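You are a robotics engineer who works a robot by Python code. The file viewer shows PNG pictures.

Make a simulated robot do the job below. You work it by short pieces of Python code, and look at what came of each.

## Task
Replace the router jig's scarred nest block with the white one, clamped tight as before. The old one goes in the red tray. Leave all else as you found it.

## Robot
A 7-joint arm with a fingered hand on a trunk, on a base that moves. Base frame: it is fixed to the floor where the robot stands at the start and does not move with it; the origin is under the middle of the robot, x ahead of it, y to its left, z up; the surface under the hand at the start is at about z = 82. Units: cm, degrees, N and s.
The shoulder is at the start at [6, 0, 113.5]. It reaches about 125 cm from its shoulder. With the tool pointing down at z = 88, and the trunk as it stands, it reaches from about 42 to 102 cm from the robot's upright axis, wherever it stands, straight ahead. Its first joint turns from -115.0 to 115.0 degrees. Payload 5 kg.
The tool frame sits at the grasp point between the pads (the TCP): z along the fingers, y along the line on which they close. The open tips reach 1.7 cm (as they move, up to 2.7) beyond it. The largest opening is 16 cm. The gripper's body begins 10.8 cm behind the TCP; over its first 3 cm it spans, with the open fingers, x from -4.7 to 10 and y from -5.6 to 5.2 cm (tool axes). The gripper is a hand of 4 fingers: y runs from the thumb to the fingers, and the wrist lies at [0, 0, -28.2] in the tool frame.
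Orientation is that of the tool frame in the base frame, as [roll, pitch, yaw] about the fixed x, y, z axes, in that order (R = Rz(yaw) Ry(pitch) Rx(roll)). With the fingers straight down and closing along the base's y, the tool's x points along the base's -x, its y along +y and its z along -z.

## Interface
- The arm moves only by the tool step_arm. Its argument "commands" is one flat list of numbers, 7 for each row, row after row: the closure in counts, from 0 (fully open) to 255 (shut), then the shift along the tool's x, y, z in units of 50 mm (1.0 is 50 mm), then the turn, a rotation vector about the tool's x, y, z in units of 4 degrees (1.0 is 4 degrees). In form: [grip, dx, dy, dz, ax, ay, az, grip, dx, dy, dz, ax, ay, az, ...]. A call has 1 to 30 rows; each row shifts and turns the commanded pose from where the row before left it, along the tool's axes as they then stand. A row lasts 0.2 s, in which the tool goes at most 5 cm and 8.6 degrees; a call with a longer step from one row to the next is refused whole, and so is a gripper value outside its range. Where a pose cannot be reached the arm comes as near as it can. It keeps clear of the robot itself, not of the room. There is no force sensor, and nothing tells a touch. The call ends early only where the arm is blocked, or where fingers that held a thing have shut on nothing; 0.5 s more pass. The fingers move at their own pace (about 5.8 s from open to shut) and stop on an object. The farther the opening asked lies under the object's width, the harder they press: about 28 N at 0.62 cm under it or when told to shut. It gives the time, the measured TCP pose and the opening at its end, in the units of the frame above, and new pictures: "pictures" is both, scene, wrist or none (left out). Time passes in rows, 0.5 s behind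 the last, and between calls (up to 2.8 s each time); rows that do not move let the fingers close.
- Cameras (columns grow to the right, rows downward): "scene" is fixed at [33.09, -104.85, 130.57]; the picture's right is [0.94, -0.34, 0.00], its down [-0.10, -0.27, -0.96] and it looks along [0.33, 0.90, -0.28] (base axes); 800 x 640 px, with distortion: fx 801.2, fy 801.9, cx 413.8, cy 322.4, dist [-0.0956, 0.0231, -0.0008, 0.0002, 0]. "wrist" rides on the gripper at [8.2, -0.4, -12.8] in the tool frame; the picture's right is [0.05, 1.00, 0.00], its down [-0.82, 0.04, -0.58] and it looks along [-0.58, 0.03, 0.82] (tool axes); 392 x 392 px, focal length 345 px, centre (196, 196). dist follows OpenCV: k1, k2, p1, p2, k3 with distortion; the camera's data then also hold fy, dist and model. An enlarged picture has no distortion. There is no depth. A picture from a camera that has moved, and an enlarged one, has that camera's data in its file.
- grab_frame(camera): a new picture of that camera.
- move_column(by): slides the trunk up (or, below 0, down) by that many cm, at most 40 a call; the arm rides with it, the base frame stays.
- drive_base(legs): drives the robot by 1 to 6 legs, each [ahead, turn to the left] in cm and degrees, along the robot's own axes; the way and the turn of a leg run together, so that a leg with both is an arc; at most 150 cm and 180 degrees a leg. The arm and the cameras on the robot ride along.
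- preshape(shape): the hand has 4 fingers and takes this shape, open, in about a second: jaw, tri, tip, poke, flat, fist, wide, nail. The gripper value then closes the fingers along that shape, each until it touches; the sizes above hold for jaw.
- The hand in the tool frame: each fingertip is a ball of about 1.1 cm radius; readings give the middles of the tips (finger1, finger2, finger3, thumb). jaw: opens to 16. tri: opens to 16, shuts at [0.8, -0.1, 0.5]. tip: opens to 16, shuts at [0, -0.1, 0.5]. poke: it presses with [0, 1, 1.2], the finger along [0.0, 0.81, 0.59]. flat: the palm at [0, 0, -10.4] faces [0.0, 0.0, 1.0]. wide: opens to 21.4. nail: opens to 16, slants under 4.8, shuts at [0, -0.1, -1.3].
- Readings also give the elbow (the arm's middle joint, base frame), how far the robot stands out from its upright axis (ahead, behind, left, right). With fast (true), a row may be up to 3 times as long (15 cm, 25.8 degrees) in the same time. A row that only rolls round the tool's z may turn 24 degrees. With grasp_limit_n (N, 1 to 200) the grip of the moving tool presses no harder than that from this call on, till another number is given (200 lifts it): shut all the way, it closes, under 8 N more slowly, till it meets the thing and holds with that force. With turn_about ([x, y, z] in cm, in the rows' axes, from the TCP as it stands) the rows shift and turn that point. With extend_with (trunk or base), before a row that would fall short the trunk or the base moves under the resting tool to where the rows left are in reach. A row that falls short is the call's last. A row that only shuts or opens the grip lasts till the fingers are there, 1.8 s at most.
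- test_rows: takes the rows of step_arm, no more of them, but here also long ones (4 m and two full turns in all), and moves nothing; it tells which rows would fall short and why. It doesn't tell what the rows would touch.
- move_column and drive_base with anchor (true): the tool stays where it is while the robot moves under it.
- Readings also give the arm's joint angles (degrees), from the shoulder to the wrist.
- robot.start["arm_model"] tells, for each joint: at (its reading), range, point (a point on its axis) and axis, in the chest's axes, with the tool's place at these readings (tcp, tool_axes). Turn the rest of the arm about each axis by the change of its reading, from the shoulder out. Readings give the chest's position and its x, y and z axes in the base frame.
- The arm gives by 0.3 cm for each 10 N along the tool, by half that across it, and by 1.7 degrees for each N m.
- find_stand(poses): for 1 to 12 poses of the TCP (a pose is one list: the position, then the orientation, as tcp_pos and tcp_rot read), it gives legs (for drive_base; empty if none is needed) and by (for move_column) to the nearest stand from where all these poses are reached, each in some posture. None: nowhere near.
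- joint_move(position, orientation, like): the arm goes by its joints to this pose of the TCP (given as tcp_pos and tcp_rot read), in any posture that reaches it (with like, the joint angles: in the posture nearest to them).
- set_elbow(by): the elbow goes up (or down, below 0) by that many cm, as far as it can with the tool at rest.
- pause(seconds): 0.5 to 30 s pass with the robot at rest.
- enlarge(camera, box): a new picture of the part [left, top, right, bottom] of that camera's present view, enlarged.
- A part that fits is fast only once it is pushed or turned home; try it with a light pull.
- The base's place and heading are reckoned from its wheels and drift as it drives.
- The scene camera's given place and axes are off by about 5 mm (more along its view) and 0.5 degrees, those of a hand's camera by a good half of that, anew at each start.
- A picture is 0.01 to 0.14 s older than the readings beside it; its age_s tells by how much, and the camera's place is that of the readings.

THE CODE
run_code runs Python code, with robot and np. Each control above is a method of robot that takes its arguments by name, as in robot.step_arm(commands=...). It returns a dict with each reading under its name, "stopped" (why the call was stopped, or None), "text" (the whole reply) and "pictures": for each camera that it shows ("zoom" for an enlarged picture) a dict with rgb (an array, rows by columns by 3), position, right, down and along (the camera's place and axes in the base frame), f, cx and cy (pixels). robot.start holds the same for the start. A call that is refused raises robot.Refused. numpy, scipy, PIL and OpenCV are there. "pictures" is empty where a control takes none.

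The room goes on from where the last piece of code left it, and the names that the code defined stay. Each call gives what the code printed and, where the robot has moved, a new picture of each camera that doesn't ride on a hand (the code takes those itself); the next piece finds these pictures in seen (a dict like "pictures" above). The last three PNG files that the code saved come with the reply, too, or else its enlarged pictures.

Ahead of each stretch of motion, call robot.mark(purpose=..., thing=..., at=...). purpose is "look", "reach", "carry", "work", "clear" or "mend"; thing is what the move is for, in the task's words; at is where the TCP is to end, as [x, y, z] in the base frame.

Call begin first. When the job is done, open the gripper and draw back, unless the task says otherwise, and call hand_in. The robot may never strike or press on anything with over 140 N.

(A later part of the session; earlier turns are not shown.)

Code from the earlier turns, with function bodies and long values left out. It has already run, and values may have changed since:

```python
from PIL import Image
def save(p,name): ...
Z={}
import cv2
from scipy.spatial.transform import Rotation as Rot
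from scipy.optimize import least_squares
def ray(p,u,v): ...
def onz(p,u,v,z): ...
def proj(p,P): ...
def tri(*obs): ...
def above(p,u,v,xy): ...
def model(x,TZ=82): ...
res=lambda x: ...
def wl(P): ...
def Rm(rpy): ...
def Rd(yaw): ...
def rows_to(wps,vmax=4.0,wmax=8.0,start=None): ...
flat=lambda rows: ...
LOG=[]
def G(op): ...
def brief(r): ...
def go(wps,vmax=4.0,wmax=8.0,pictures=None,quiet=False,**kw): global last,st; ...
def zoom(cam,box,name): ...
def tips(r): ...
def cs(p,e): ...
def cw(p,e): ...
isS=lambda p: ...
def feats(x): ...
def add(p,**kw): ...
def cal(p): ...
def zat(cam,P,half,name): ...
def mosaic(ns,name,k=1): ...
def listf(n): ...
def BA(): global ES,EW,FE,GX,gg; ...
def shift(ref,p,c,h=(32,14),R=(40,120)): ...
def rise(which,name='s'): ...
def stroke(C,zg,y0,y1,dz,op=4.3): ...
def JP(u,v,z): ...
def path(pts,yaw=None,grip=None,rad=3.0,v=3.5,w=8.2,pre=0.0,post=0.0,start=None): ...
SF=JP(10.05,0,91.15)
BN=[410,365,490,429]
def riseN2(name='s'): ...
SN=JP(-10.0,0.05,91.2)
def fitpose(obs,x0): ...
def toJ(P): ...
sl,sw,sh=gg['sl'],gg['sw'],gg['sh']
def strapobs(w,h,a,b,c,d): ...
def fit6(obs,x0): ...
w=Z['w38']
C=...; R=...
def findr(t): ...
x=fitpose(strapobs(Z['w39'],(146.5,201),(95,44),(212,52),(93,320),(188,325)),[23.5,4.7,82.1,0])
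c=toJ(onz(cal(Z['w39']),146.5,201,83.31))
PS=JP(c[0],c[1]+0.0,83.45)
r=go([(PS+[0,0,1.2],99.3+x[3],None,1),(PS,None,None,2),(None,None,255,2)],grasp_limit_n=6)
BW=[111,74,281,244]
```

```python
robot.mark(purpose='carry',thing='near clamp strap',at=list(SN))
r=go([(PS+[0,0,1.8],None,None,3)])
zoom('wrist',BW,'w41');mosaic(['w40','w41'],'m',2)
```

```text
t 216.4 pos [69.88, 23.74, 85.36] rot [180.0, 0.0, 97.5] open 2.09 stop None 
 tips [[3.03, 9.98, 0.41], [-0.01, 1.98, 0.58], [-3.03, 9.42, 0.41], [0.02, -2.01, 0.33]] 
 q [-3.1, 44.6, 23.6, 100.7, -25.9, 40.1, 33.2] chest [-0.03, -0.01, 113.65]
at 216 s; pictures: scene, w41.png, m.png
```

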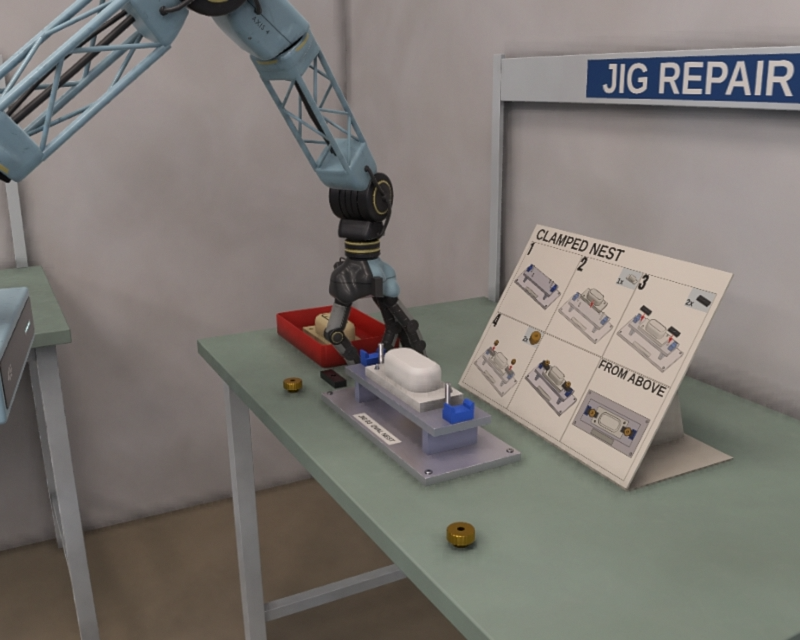

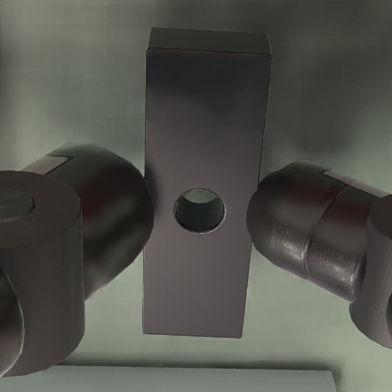

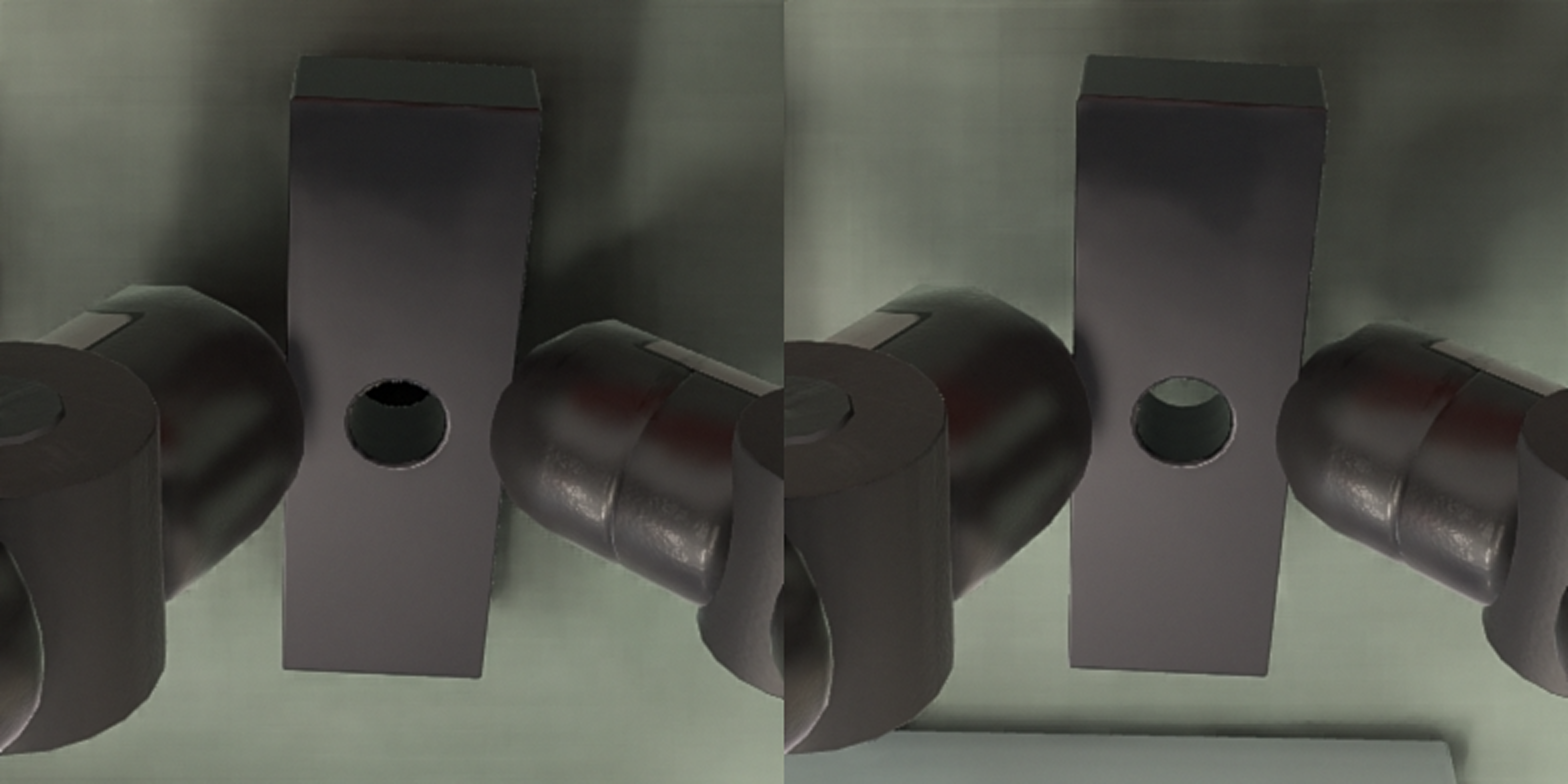

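```python
r=go(path([JP(23.3,3.5,97),JP(-10,0,97),JP(-10,0,94.6)],yaw=99.3,rad=7,v=3.0,post=0.8))
zoom('wrist',BW,'w42');mosaic(['w41','w42'],'m',2);zoom('scene',[410,345,490,409],'s42');print(toJ(r['tcp_pos']));listf('w42')
```

```text
t 220.9 pos [71.3, -10.0, 94.67] rot [-179.8, 0.1, 99.1] open 2.07 stop None 
 tips [[3.06, 9.86, 0.29], [-0.01, 1.98, 0.58], [-3.03, 9.42, 0.41], [0.02, -2.01, 0.33]] 
 q [28.6, 36.0, 26.8, 102.7, -21.5, 46.4, -0.3] chest [-0.01, -0.02, 113.64]
[-10.11  -0.26  94.67]
w42 {'w0FL': (70, 357), 'w1FL': (66, 379), 'w0FR': (235, 346), 'w1FR': (236, 367), 'nutN': (206, 181), 'pinN': (323, 0), 'p1NL': (39, 222), 'p0NL': (45, 202), 'k0NL': (66, 32), 'k1NL': (58, 51), 'so1NL': (156, 255), 'ho0NL': (135, 222), 'hi0NL': (135, 151), 'ho1NL': (132, 248), 'p1NR': (352, 236), 'p0NR': (346, 216), 'k0NR': (349, 46), 'k1NR': (358, 66), 'si1NR': (266, 4), 'so1NR': (240, 258), 'ho0NR': (258, 228), 'hi0NR': (266, 157), 'ho1NR': (262, 254)}
at 221 s; pictures: scene, w42.png, m.png, s42.png
```

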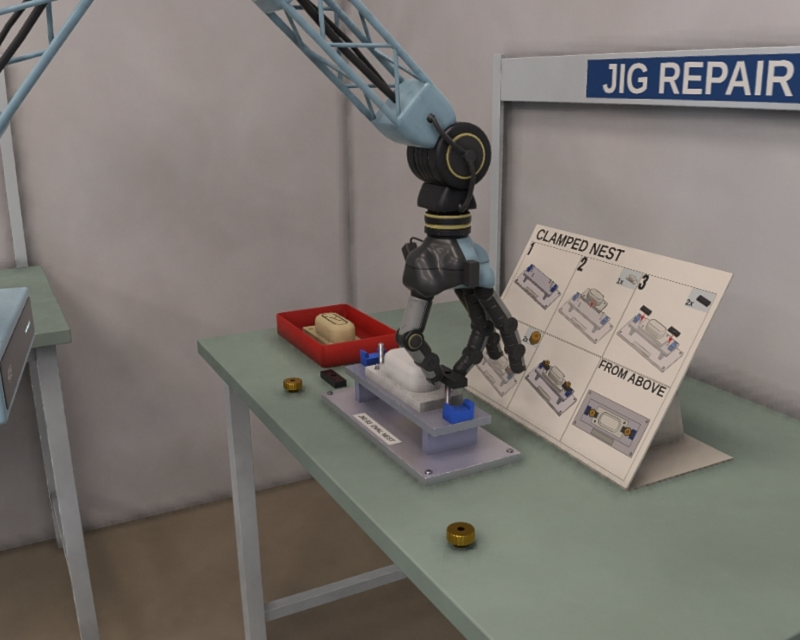

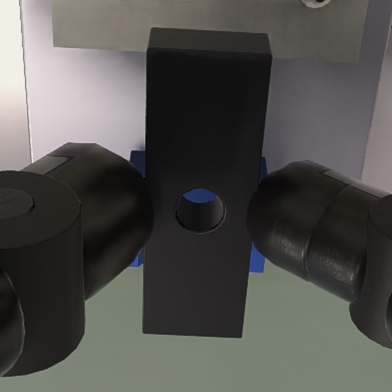

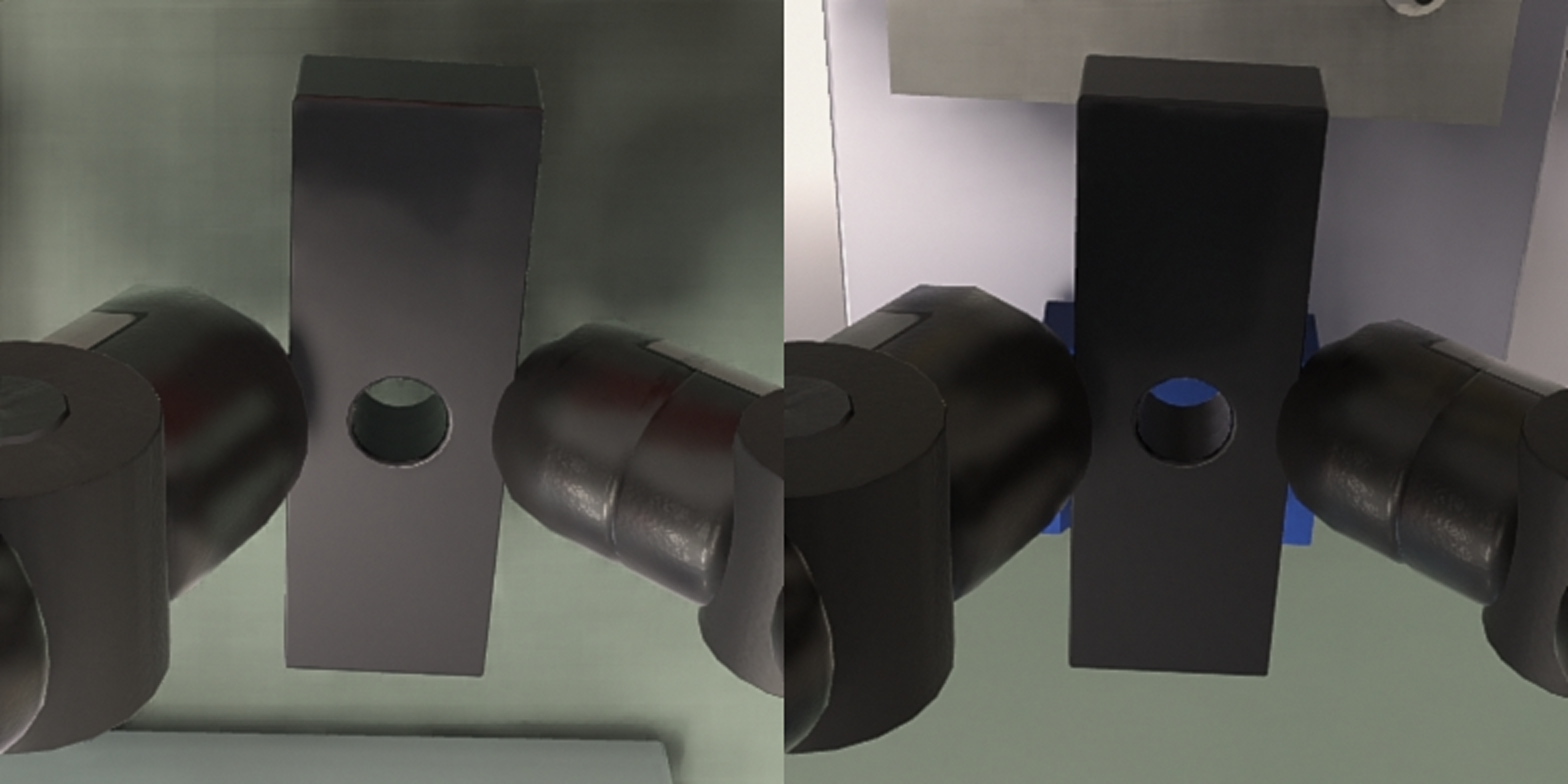

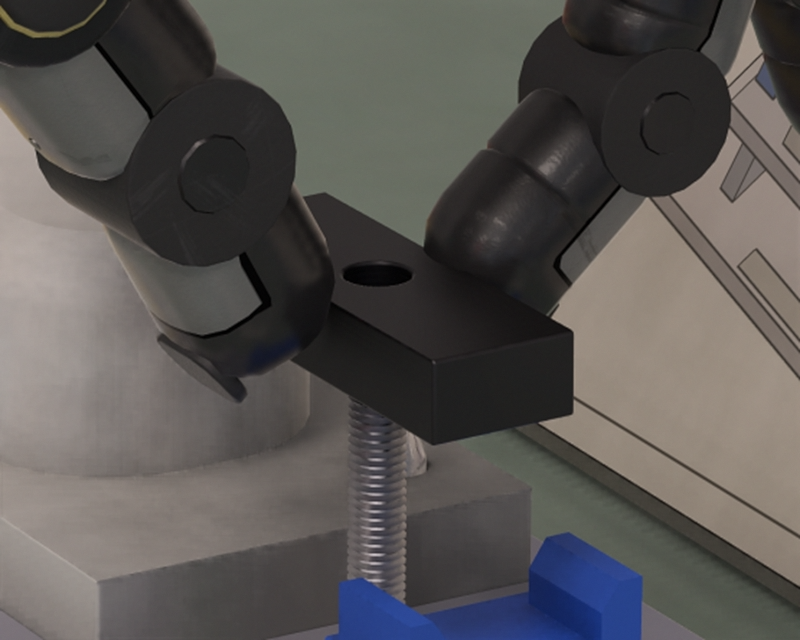

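```python
def gam(n,g=0.6): return (255*(Z[n]['rgb']/255.)**g).astype(np.uint8)
zoom('wrist',[111,74,196,159],'qa');zoom('wrist',[196,74,281,159],'qb');zoom('wrist',[155,125,240,210],'qc');zoom('wrist',[155,160,240,245],'qd')
Image.fromarray(np.hstack([gam(n) for n in('qa','qb','qc','qd')])).save('m.png')
for n in('qa','qb','qc','qd'):listf(n)
Image.fromarray(cv2.resize(np.hstack([gam('w22'),gam('w42')]),None,fx=2,fy=2,interpolation=cv2.INTER_CUBIC)).save('m2.png')
print(Z['w22']['cx'],Z['w22']['cy'],Z['w42']['cx'],Z['w42']['cy'])
```

```text
qa {'k0NL': (131, 63), 'k1NL': (115, 102), 'hi0NL': (271, 302)}
qb {'nutN': (21, 362), 'pinN': (254, 0), 'k0NR': (306, 93), 'k1NR': (325, 132), 'si1NR': (140, 8), 'hi0NR': (141, 315)}
qc {'nutN': (210, 127), 'so1NL': (108, 274), 'ho0NL': (67, 209), 'hi0NL': (68, 67), 'ho1NL': (60, 261), 'so1NR': (278, 281), 'ho0NR': (314, 220), 'hi0NR': (330, 79), 'ho1NR': (320, 273)}
qd {'w0FR': (267, 295), 'w1FR': (269, 338), 'so1NL': (108, 112), 'ho0NL': (67, 47), 'ho1NL': (60, 100), 'so1NR': (278, 120), 'ho0NR': (314, 58), 'ho1NR': (320, 111)}
198.3 343.6 196.0 281.3
at 221 s; pictures: qd.png, m.png, m2.png
```

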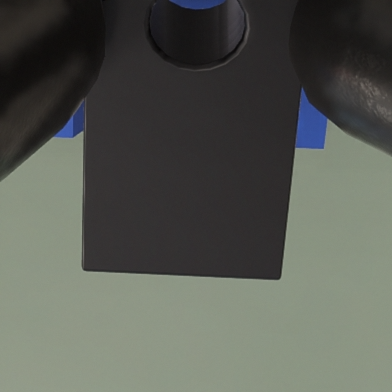

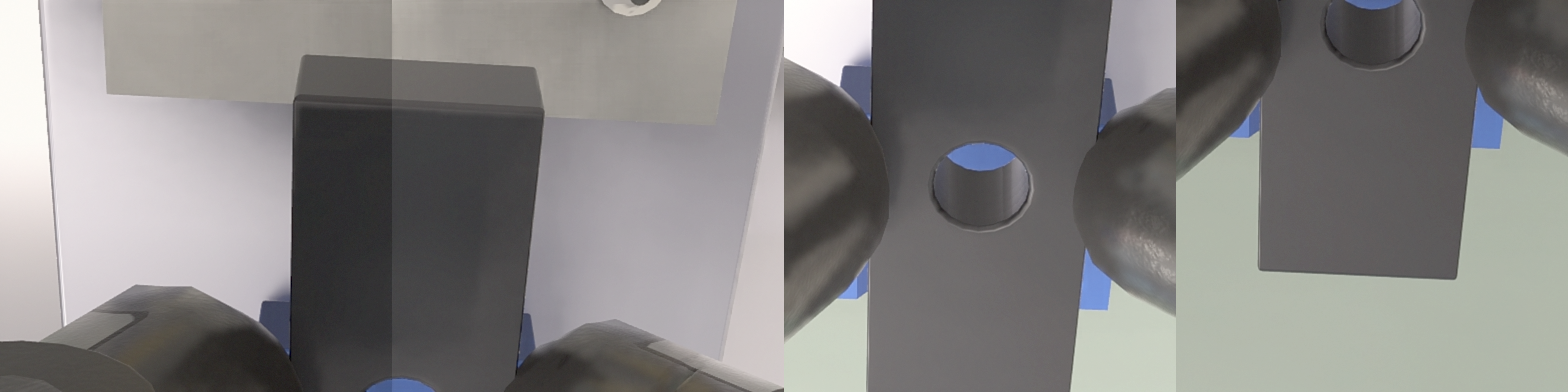

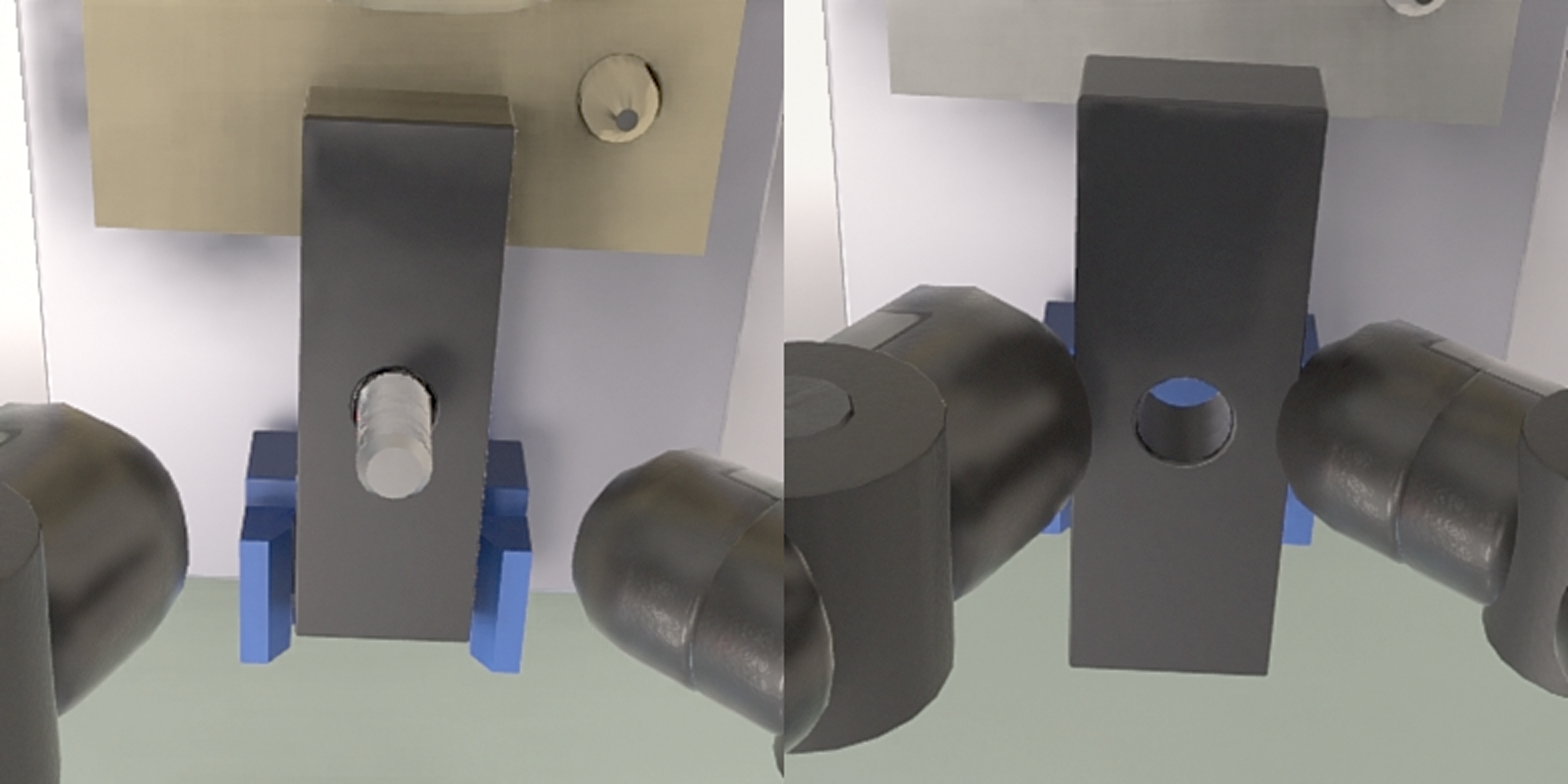

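```python
def rel(sp,sa,sb,wp,wa,wb):
    A,ea=tri((cal(sp),*sa),(cal(wp),*wa));B,eb=tri((cal(sp),*sb),(cal(wp),*wb));print('stud',toJ(A),ea,'part',toJ(B),eb,'diff',toJ(B)-toJ(A));return toJ(B)-toJ(A)
d=rel(Z['s42'],(377.5,377.5),(378,273),Z['w42'],(202.4,170.7),(200.5,210.5))
w=Z['w42'];p=Z['s42']
C,R=fit6([(w,(0,0,0),(200.5,210.5),1),(w,(sl,-sw,0),(147,49),1.5),(w,(sl,sw,0),(272,55),1.5),(w,(-sl,-sw,0),(143,333),1.5),(w,(-sl,sw,0),(242,337),1.5),(p,(0,0,0),(378,273),1),(p,(-sl,-sw,0),(434,361),2),(p,(-sl,sw,0),(574,332),2),(p,(sl,sw,0),(325,193),2),(p,(-sl,-sw,-sh),(434,445),2),(p,(-sl,sw,-sh),(573,414),2)],[-10,0,94,0,0,0])
```

```text
stud [-9.96 -0.04 92.45] [0.05, 0.05] part [-10.04  -0.09  93.98] [0.05, 0.05] diff [-0.08 -0.05  1.53]
u,v,z,roll,pitch,yaw [-10.04  -0.08  93.97  -0.65   0.24   0.37] rms 1.44
at 221 s; pictures: none, as the robot has not moved
```

```python
r=go([(JP(-9.94,0.04,94.5),99.1,None,1),(JP(-9.94,0.04,93.8),None,None,3)])
zoom('wrist',BW,'w43');zoom('scene',[410,345,490,409],'s43');print(toJ(r['tcp_pos']))
```

```text
t 221.9 pos [71.45, -9.78, 93.86] rot [-179.8, 0.1, 99.1] open 2.07 stop None 
 tips [[3.06, 9.86, 0.29], [-0.01, 1.98, 0.58], [-3.03, 9.42, 0.41], [0.02, -2.01, 0.33]] 
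 q [28.2, 36.6, 26.4, 102.7, -21.8, 45.9, 0.0] chest [-0.0, -0.02, 113.64]
[-9.92 -0.08 93.86]
at 222 s; pictures: scene, w43.png, s43.png
```

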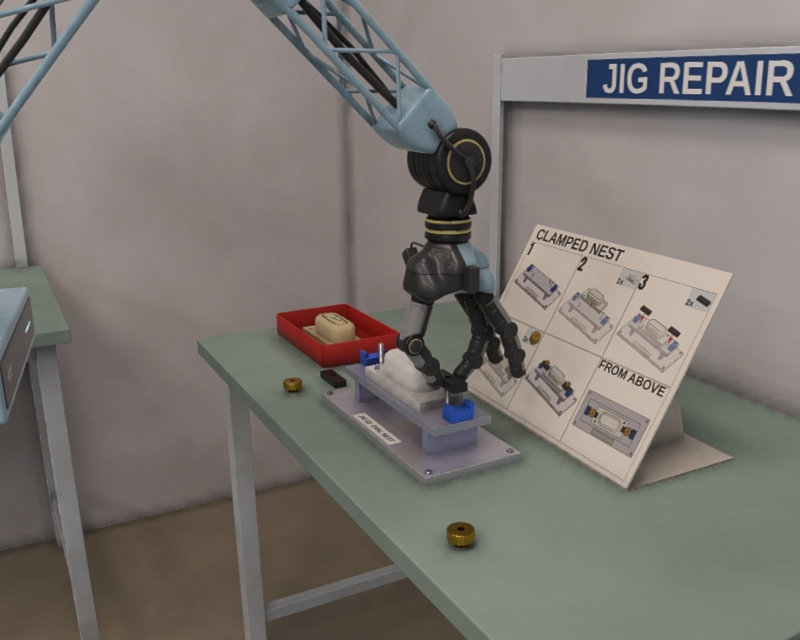

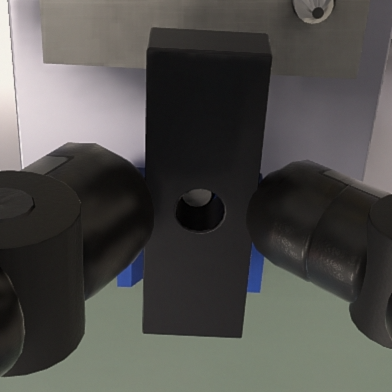

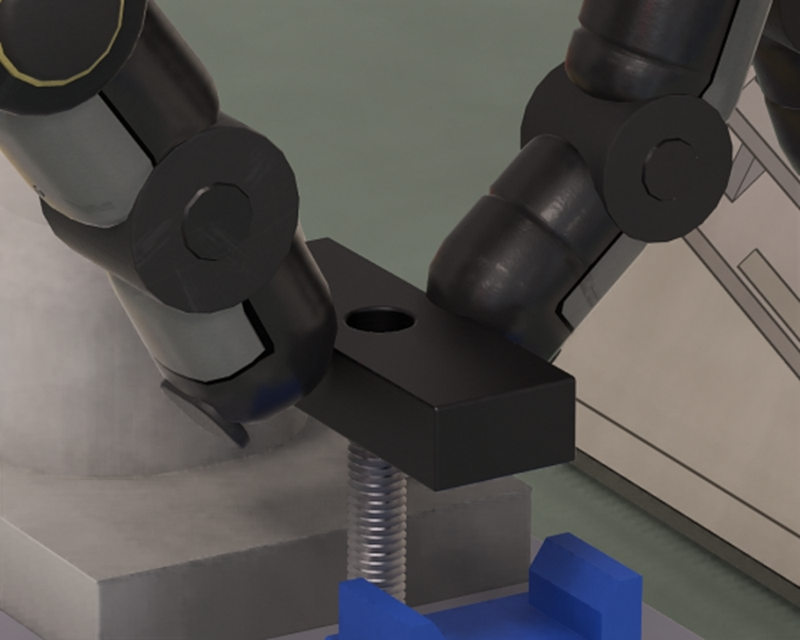

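```python
r=go([(JP(-9.95,0.0,91.25),None,None,5)])
zoom('wrist',BW,'w44');zoom('scene',BN,'s44');print(toJ(r['tcp_pos']))
```

```text
t 223.2 pos [71.44, -9.79, 91.3] rot [-179.8, 0.1, 99.1] open 2.08 stop None 
 tips [[3.06, 9.86, 0.29], [-0.01, 1.98, 0.58], [-3.03, 9.42, 0.41], [-0.02, -1.87, 0.33]] 
 q [27.4, 38.4, 25.3, 103.2, -22.8, 43.6, 0.7] chest [-0.01, -0.02, 113.64]
[-9.92 -0.09 91.3 ]
at 223 s; pictures: scene, w44.png, s44.png
```

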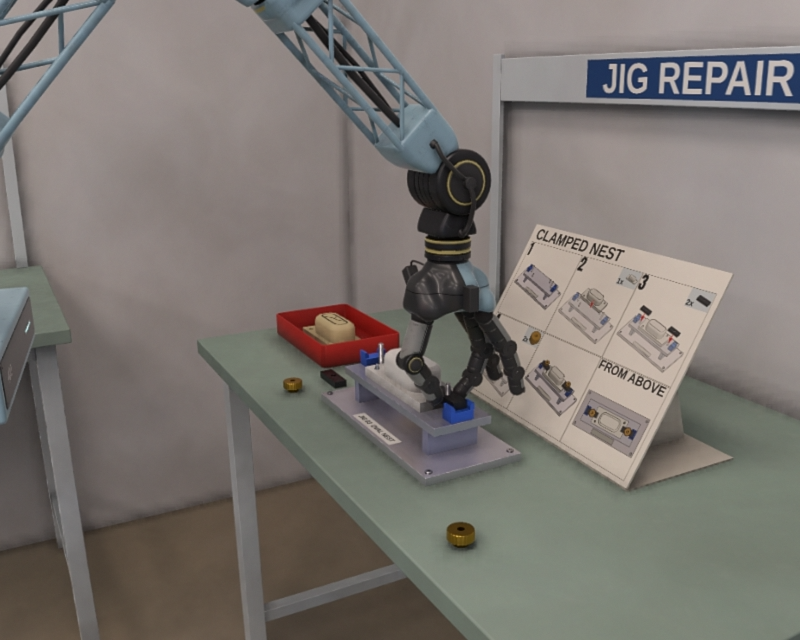

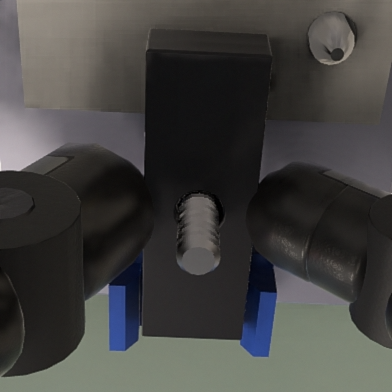

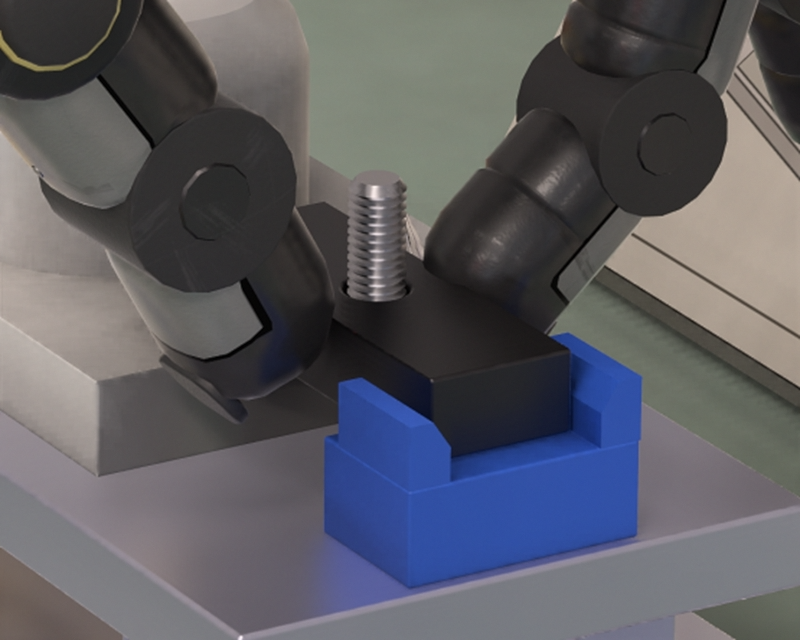

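```python
robot.mark(purpose='clear',thing='near clamp strap',at=list(JP(-9.95,0,94)))
r=go([(None,None,G(3.6),1),(JP(-9.95,0,94),None,None,2)],quiet=True)
PS=JP(23.6,-2.42,83.5)
robot.mark(purpose='reach',thing='far clamp strap',at=list(PS))
r=go(path([JP(-9.95,0,97.5),JP(23.6,-2.42,97.5),PS+[0,0,2.5]],yaw=99.2,rad=7))
zoom('wrist',[111,64,281,234],'w45');zoom('scene',BN,'s45');print(toJ(r['tcp_pos']),proj(cal(Z['w45']),JP(23.6,-2.42,83.31)))
```

```text
t 228.9 pos [63.63, 22.98, 85.98] rot [-179.8, 0.1, 99.1] open 3.78 stop None 
 tips [[3.03, 12.48, -1.5], [-0.07, 2.95, 0.62], [-3.05, 12.3, -1.32], [0.02, -3.1, 0.3]] 
 q [-2.8, 39.7, 24.2, 110.2, -26.7, 35.8, 35.0] chest [0.0, 0.0, 113.52]
[23.67 -2.54 85.98] [[197.66 189.16]]
at 229 s; pictures: scene, w45.png, s45.png
```

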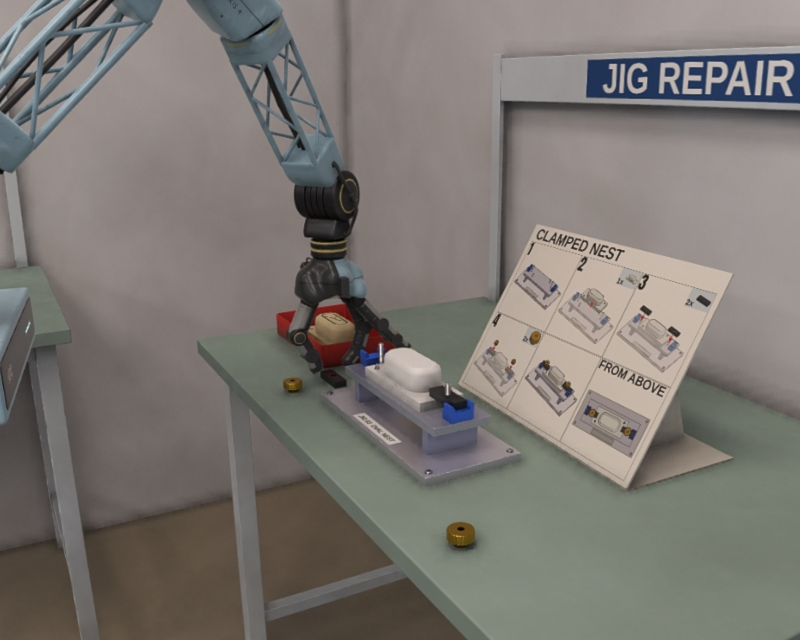

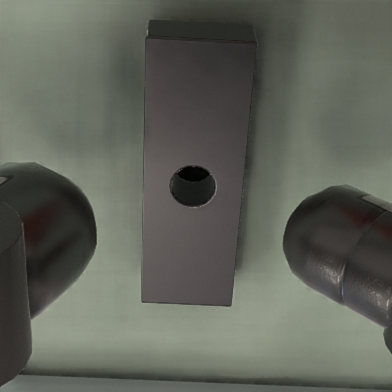

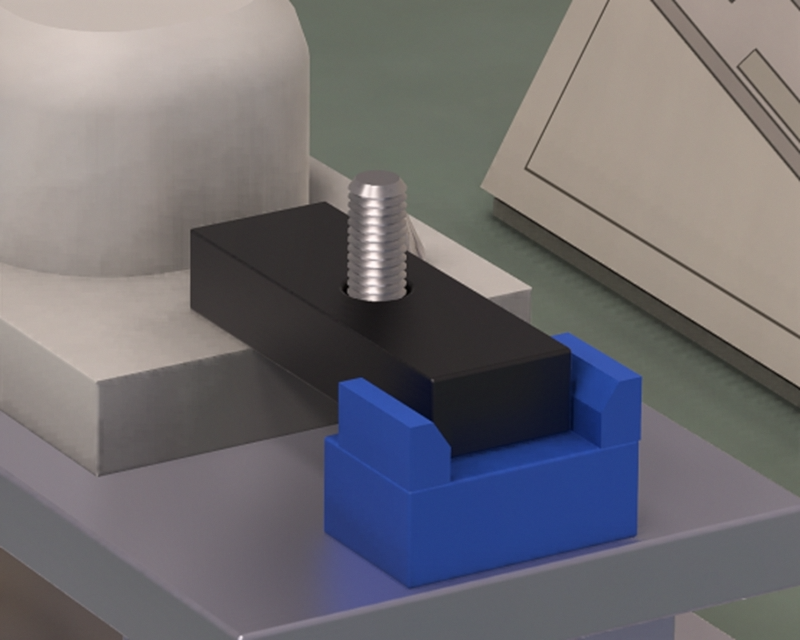

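```python
PS=JP(23.6,-2.42,83.55)
r=go([(PS,None,None,3),(None,None,255,2)],grasp_limit_n=6)
zoom('wrist',BW,'w46')
if 1.7<r['opening']<2.4:
    robot.mark(purpose='carry',thing='far clamp strap',at=list(SF))
    r=go([(PS+[0,0,1.8],None,None,3)])
    zoom('wrist',BW,'w47');mosaic(['w41','w46','w47'],'m');zat('scene',PS,32,'s47')
```

```text
STOPPED t: 231.3
tcp_pos: [63.64, 23.04, 83.73]
tcp_rot: [-179.5, 0.1, 99.0]
opening: 2.43
shape: tip
fingertips: [[3.04, 9.84, 0.33], [0.01, 1.89, 0.56], [-3.05, 9.7, 0.35], [-0.03, -2.23, 0.33]]
joint angles: [-3.7, 41.7, 23.0, 109.8, -27.4, 34.4, 35.5]
elbow: [41.98, 4.18, 148.07]
joints allow a turn about the tool's z of: [210.0, -240.0]
trunk travel left (down, up): [-49.0, 50.0]
robot x, y, heading: [0.07, 0.32, -0.2]
stands out: [75.2, 31.0, 35.0, 35.0]
chest position: [-0.03, -0.01, 113.52]
chest axes: [[1.0, 0.0, 0.0001], [0.0, 1.0, -0.0001], [-0.0001, 0.0001, 1.0]]
stopped in row 5: the held thing left the tool; the commanded pose is now the measured one
at 231 s; pictures: scene, w46.png
```

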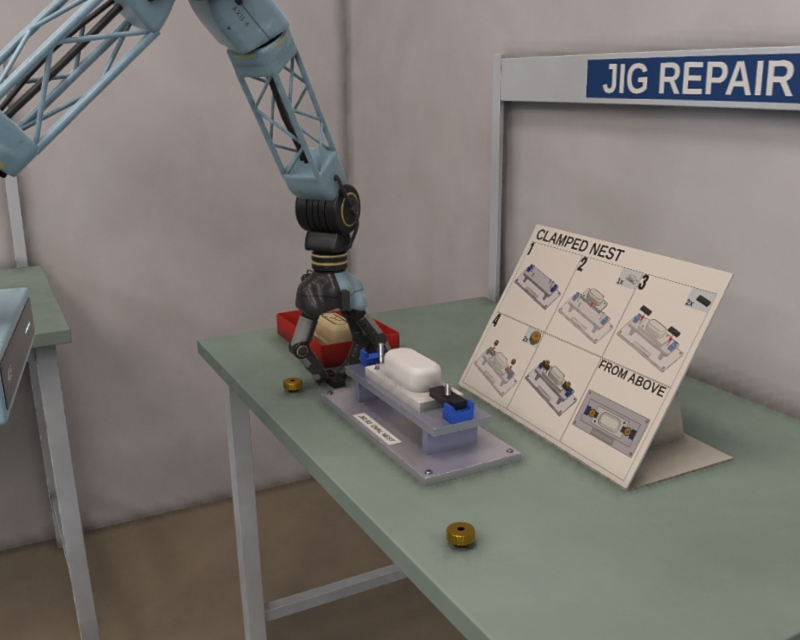

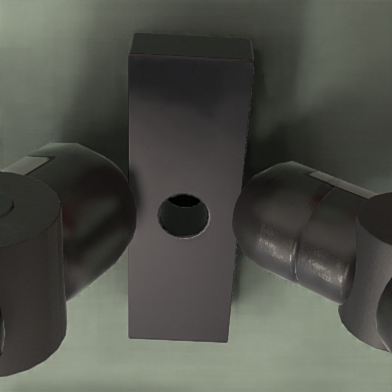

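```python
st=dict(p=np.array(r['tcp_pos']),yaw=99.0,g=255)
r=go([(None,None,255,1)])
zoom('wrist',BW,'w47');mosaic(['w40','w46','w47'],'m');zat('scene',PS,32,'s47')
```

```text
t 231.9 pos [63.64, 23.04, 83.76] rot [-179.6, 0.1, 99.0] open 2.25 stop None 
 tips [[3.07, 9.64, 0.34], [-0.04, 1.77, 0.56], [-2.99, 9.54, 0.38], [-0.03, -2.23, 0.33]] 
 q [-3.7, 41.7, 23.0, 109.9, -27.4, 34.3, 35.5] chest [-0.03, -0.01, 113.52]
at 232 s; pictures: scene, w47.png, m.png, s47.png
```

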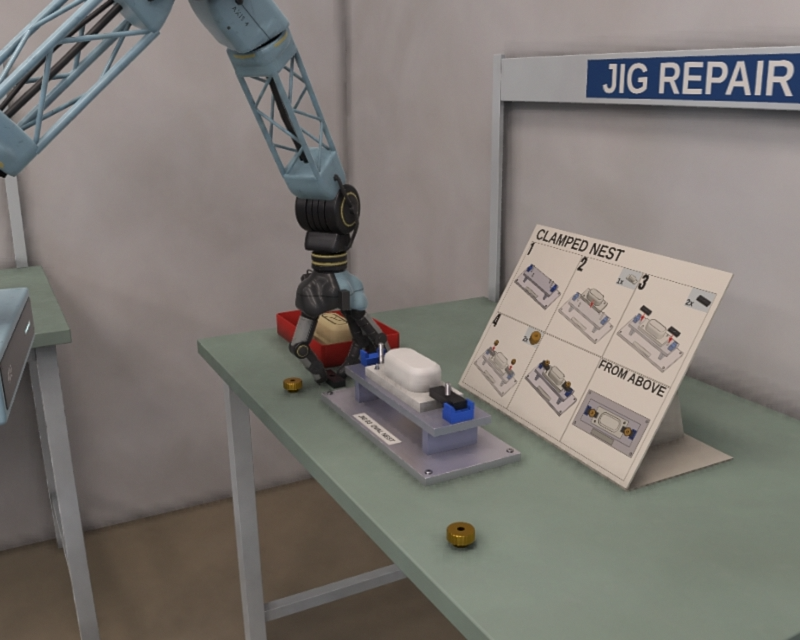

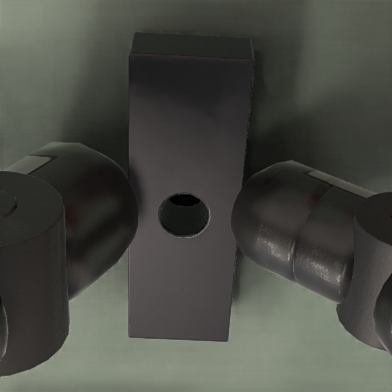

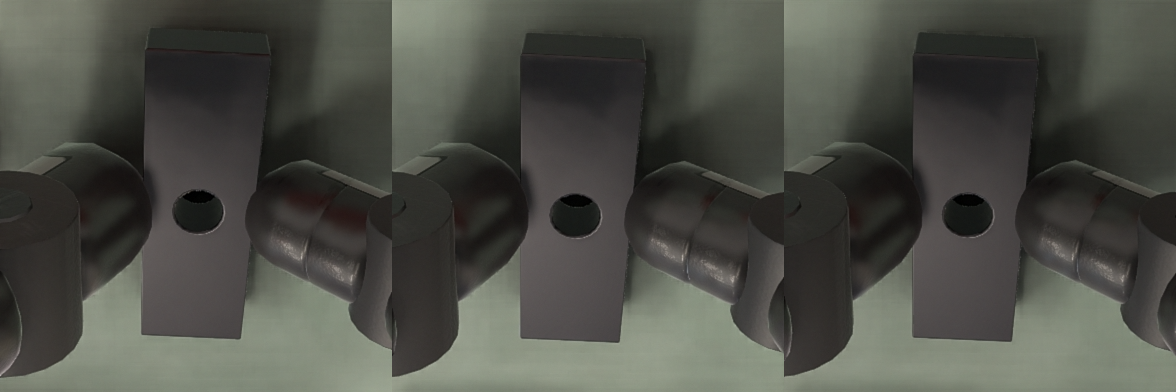

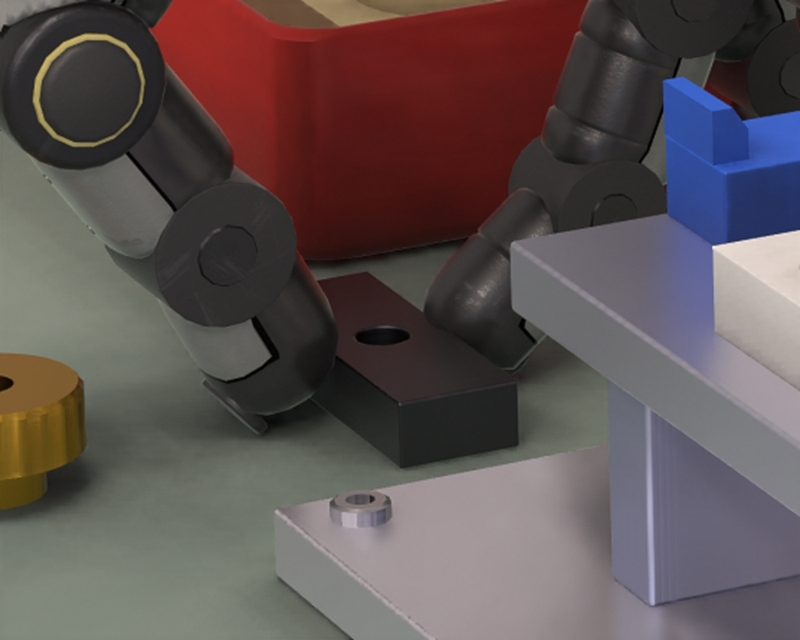

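```python
robot.mark(purpose='carry',thing='far clamp strap',at=list(SF))
r=go([(st['p']+[0,0,0.25],None,None,1),(st['p']+[0,0,1.5],None,None,2)])
zoom('wrist',BW,'w48');mosaic(['w41','w47','w48'],'m');zat('scene',PS,32,'s48')
```

```text
STOPPED t: 233.2
tcp_pos: [63.69, 23.06, 85.18]
tcp_rot: [-179.6, 0.0, 99.1]
opening: 0.78
shape: tip
fingertips: [[3.03, 12.15, -1.32], [0.01, 1.41, 0.55], [-2.96, 12.34, -1.29], [0.01, -1.74, 0.45]]
joint angles: [-3.3, 40.4, 23.6, 110.0, -26.7, 35.3, 35.0]
elbow: [41.13, 3.54, 148.66]
joints allow a turn about the tool's z of: [210.0, -240.0]
trunk travel left (down, up): [-49.0, 50.0]
robot x, y, heading: [0.07, 0.32, -0.2]
stands out: [77.9, 31.0, 35.0, 35.0]
chest position: [-0.01, -0.01, 113.52]
chest axes: [[1.0, 0.0, -0.0001], [0.0, 1.0, -0.0001], [0.0001, 0.0001, 1.0]]
stopped in row 3: the held thing left the tool; the commanded pose is now the measured one
at 233 s; pictures: scene, w48.png, m.png, s48.png
```

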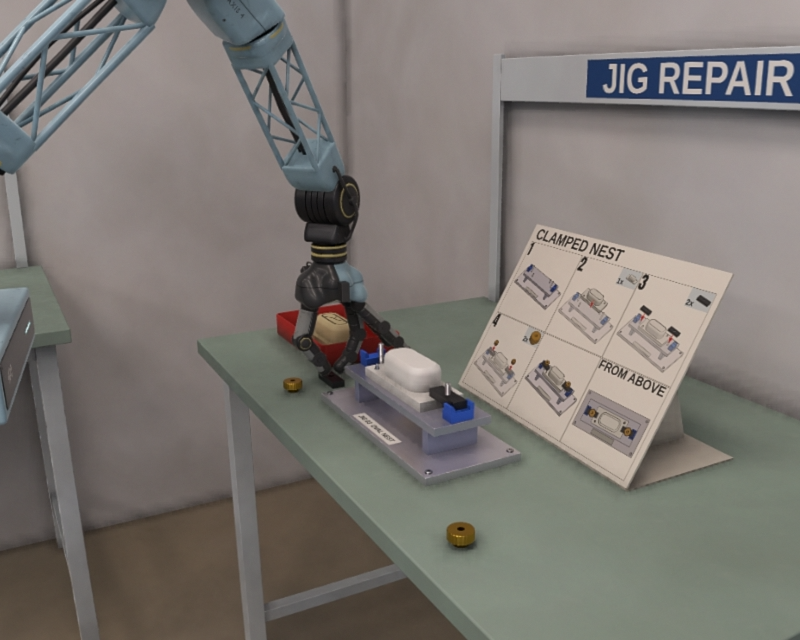

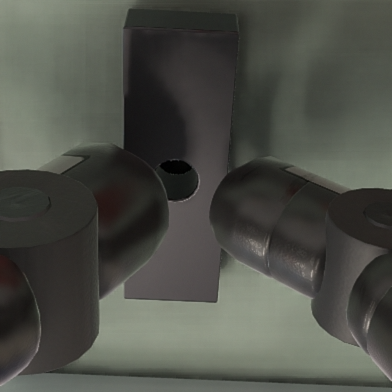

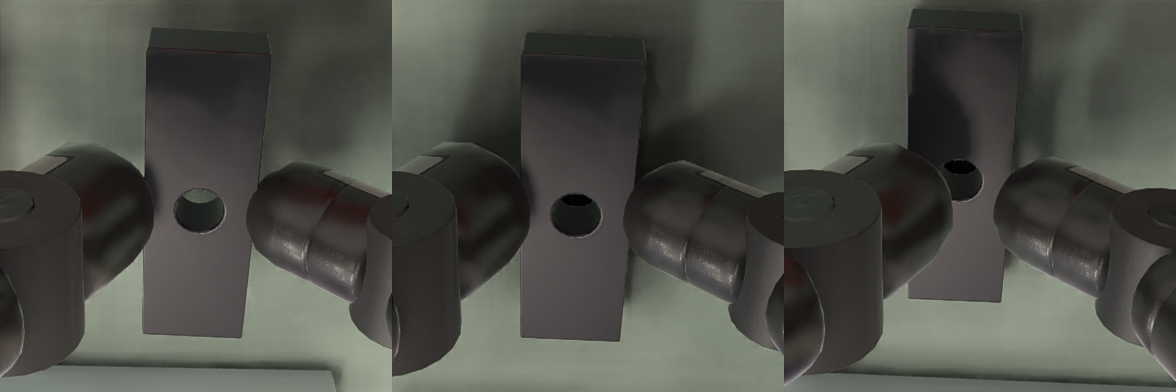

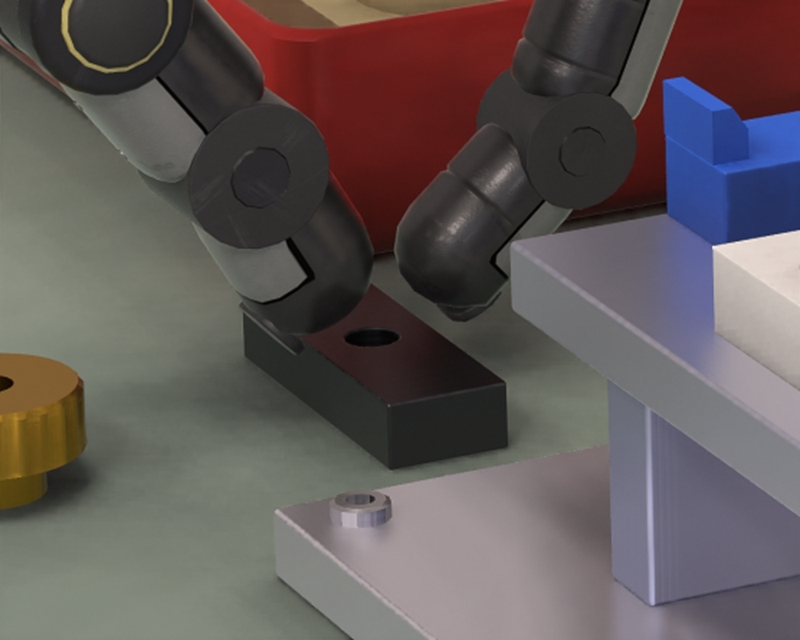

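```python
robot.mark(purpose='mend',thing='far clamp strap',at=list(PS))
print(toJ(onz(cal(Z['s48']),372,337,83.31)));x=fitpose([(Z['w48'],l,uv,1.5) for l,uv in [((sl,-sw,sh),(123,27)),((sl,sw,sh),(239,31)),((-sl,-sw,sh),(125,298)),((-sl,sw,sh),(217,302)),((0,0,sh),(175.5,180))]],[23.5,-2.5,82.1,0])
Rn=Rm(r['tcp_rot']);rv=np.degrees((Rn.inv()*Rd(99.2)).as_rotvec());tgt=JP(x[0],x[1]-0.1,87.2);d=Rn.inv().apply(tgt-r['tcp_pos'])
r=robot.step_arm(commands=flat([[G(4),*(d/10),*(rv/8)]]*2));brief(r)
st=dict(p=tgt,yaw=99.2,g=0)
r=robot.preshape(shape='nail');brief(r)
r=go([(tgt-[0,0,0.8],None,G(3.3),14),(None,None,None,1)])
zoom('wrist',BW,'w49');zat('scene',PS+[0,0,2.5],40,'s49');print(toJ(r['tcp_pos']))
```

```text
[23.49 -2.93 83.31]
u,v,z,dyaw [23.62 -2.81 82.22  0.35] res [ 0.4  -0.55 -0.57  0.49  0.08  0.32  0.1   0.15  0.03 -0.36]
t 234.2 pos [63.18, 22.86, 87.15] rot [179.9, 0.3, 99.1] open 3.69 stop None 
 tips [[3.07, 12.47, -1.5], [0.01, 3.02, 0.78], [-2.97, 12.37, -1.56], [0.0, -3.19, 0.43]] 
 q [-2.9, 38.0, 24.2, 111.1, -25.9, 36.2, 34.7] chest [0.01, 0.0, 113.52]
t 235.1 pos [63.2, 22.87, 87.18] rot [179.9, 0.3, 99.1] open 15.99 stop None 
 tips [[3.07, 12.47, -1.5], [-0.05, 8.89, 0.61], [-2.97, 12.37, -1.56], [-0.02, -9.03, 0.62]] 
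 q [-2.9, 38.1, 24.2, 111.0, -25.9, 36.2, 34.6] chest [-0.01, 0.0, 113.52]
t 241.1 pos [63.37, 22.86, 86.48] rot [179.9, 0.3, 99.1] open 3.4 stop None 
 tips [[3.07, 12.47, -1.5], [-0.03, 2.76, -1.07], [-3.07, 12.4, -1.31], [-0.01, -2.94, -1.38]] 
 q [-3.2, 38.8, 23.7, 110.9, -26.2, 35.6, 34.9] chest [-0.01, 0.0, 113.52]
[23.6  -2.82 86.48]
at 241 s; pictures: scene, w49.png, s49.png
```

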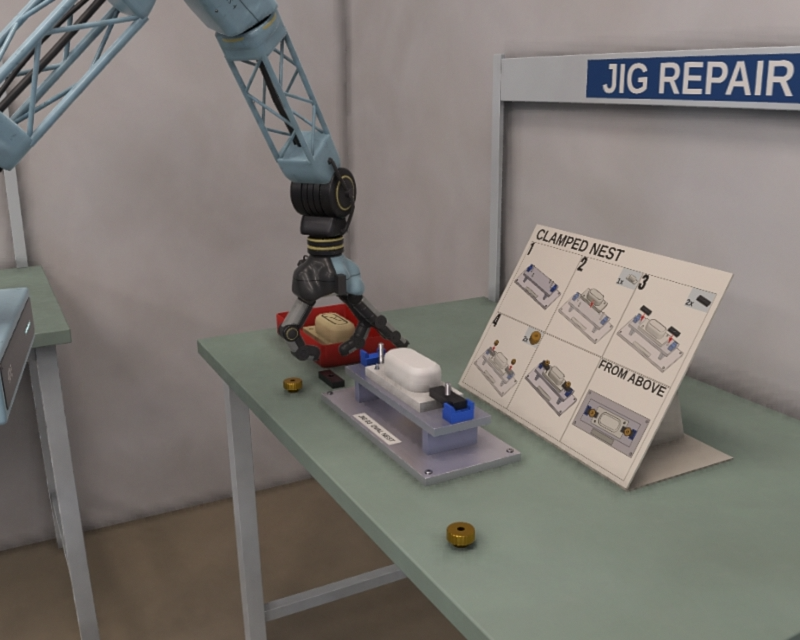

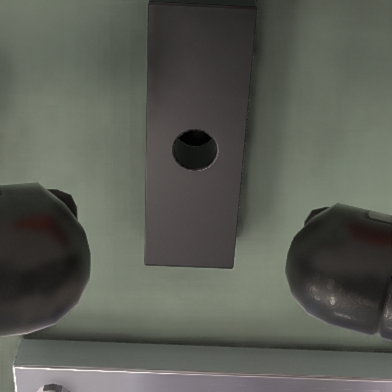

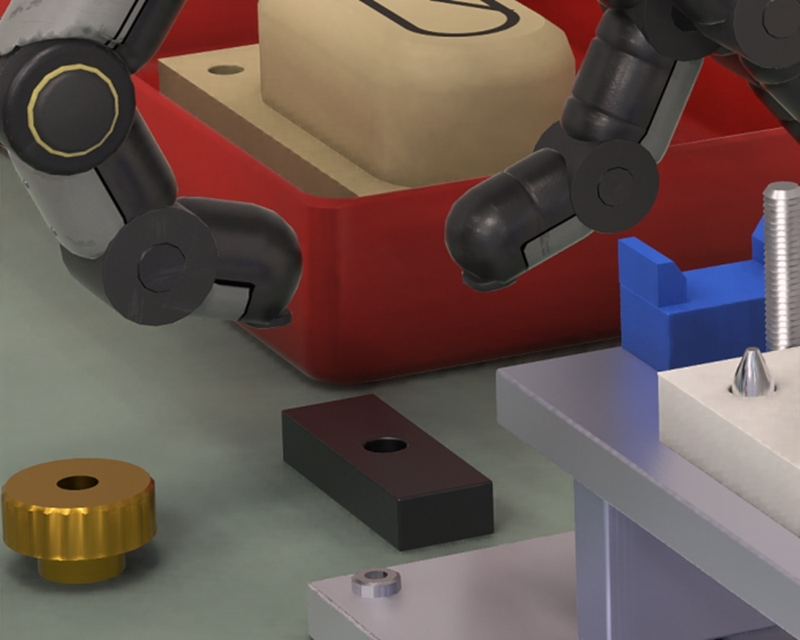

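```python
def onu(p,u,v,uu):
    o,d=ray(cal(p),u,v);a=toJ(o);b=toJ(o+d)-a;return a+b*(uu-a[0])/b[0]
p=Z['s49']
print('nut',toJ(onz(cal(p),78,483,84.01)),onu(p,78,483,23.0),toJ(onz(cal(Z['w10']),194,196,84.1)))
print('strap',onu(p,385,445,23.62),toJ(onz(cal(Z['w49']),195,150,83.31)))
T=tips(r);print([toJ(t) for t in T[[1,3]]],proj(cal(p),T[[1,3]]))
for uu in(22.3,22.45):print('knuckle face centre',onu(p,160,267,uu),'left',onu(p,103,272,uu),'bottom',onu(p,158,325,uu))
print('ball inner',onu(p,302,262,23.6),'nail',onu(p,288,322,23.2),onu(p,262,327,22.8),'f nail',onu(p,486,291,23.1),onu(p,463,275,23.6))
zoom('scene',[275,330,365,402],'s50');zoom('wrist',[0,0,392,392],'w50')
```

```text
nut [ 22.83 -10.14  84.01] [ 23.   -10.08  83.94] [ 22.85 -10.12  84.1 ]
strap [23.62 -2.89 83.26] [23.66 -2.84 83.31]
[array([23.57, -0.06, 87.55]), array([23.6 , -5.76, 87.85])] [[500.26 235.48]
 [252.31 264.26]]
knuckle face centre [22.3  -8.31 88.61] left [22.3  -9.56 88.71] bottom [22.3  -8.41 87.35]
knuckle face centre [22.45 -8.25 88.55] left [22.45 -9.5  88.66] bottom [22.45 -8.36 87.3 ]
ball inner [23.6  -4.63 87.72] nail [23.2  -5.17 86.58] [22.8  -5.92 86.72] f nail [23.1  -0.64 86.53] [23.6  -0.94 86.8 ]
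at 241 s; pictures: s50.png, w50.png
```

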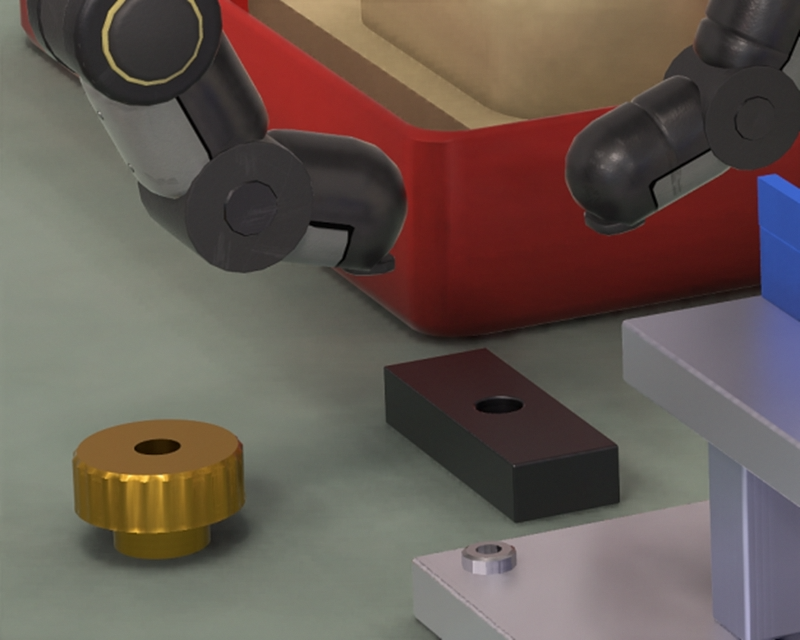

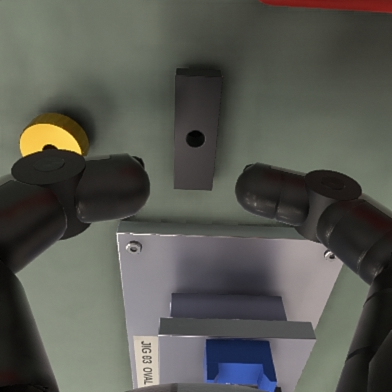

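```python
c0=toJ(st['p']);print(c0)
r=go([(JP(23.63,c0[1]+0.4,84.4),None,G(2.7),3),(JP(23.63,c0[1]+0.42,83.0),None,None,2)])
zoom('scene',[275,345,365,417],'s51');zoom('wrist',[40,74,281,315],'w51');print(toJ(r['tcp_pos']),[toJ(t) for t in tips(r)[[1,3]]])
```

```text
[23.62 -2.91 86.4 ]
t 242.5 pos [63.79, 22.95, 83.06] rot [179.9, 0.3, 99.0] open 2.71 stop None 
 tips [[3.05, 12.39, -1.35], [0.01, 2.31, -1.25], [-3.01, 12.13, -1.28], [-0.02, -2.65, -1.34]] 
 q [-4.9, 42.1, 21.6, 110.2, -27.6, 32.9, 35.9] chest [0.0, 0.01, 113.52]
[23.62 -2.39 83.06] [array([23.63, -0.08, 84.31]), array([23.62, -5.04, 84.4 ])]
at 242 s; pictures: scene, s51.png, w51.png
```

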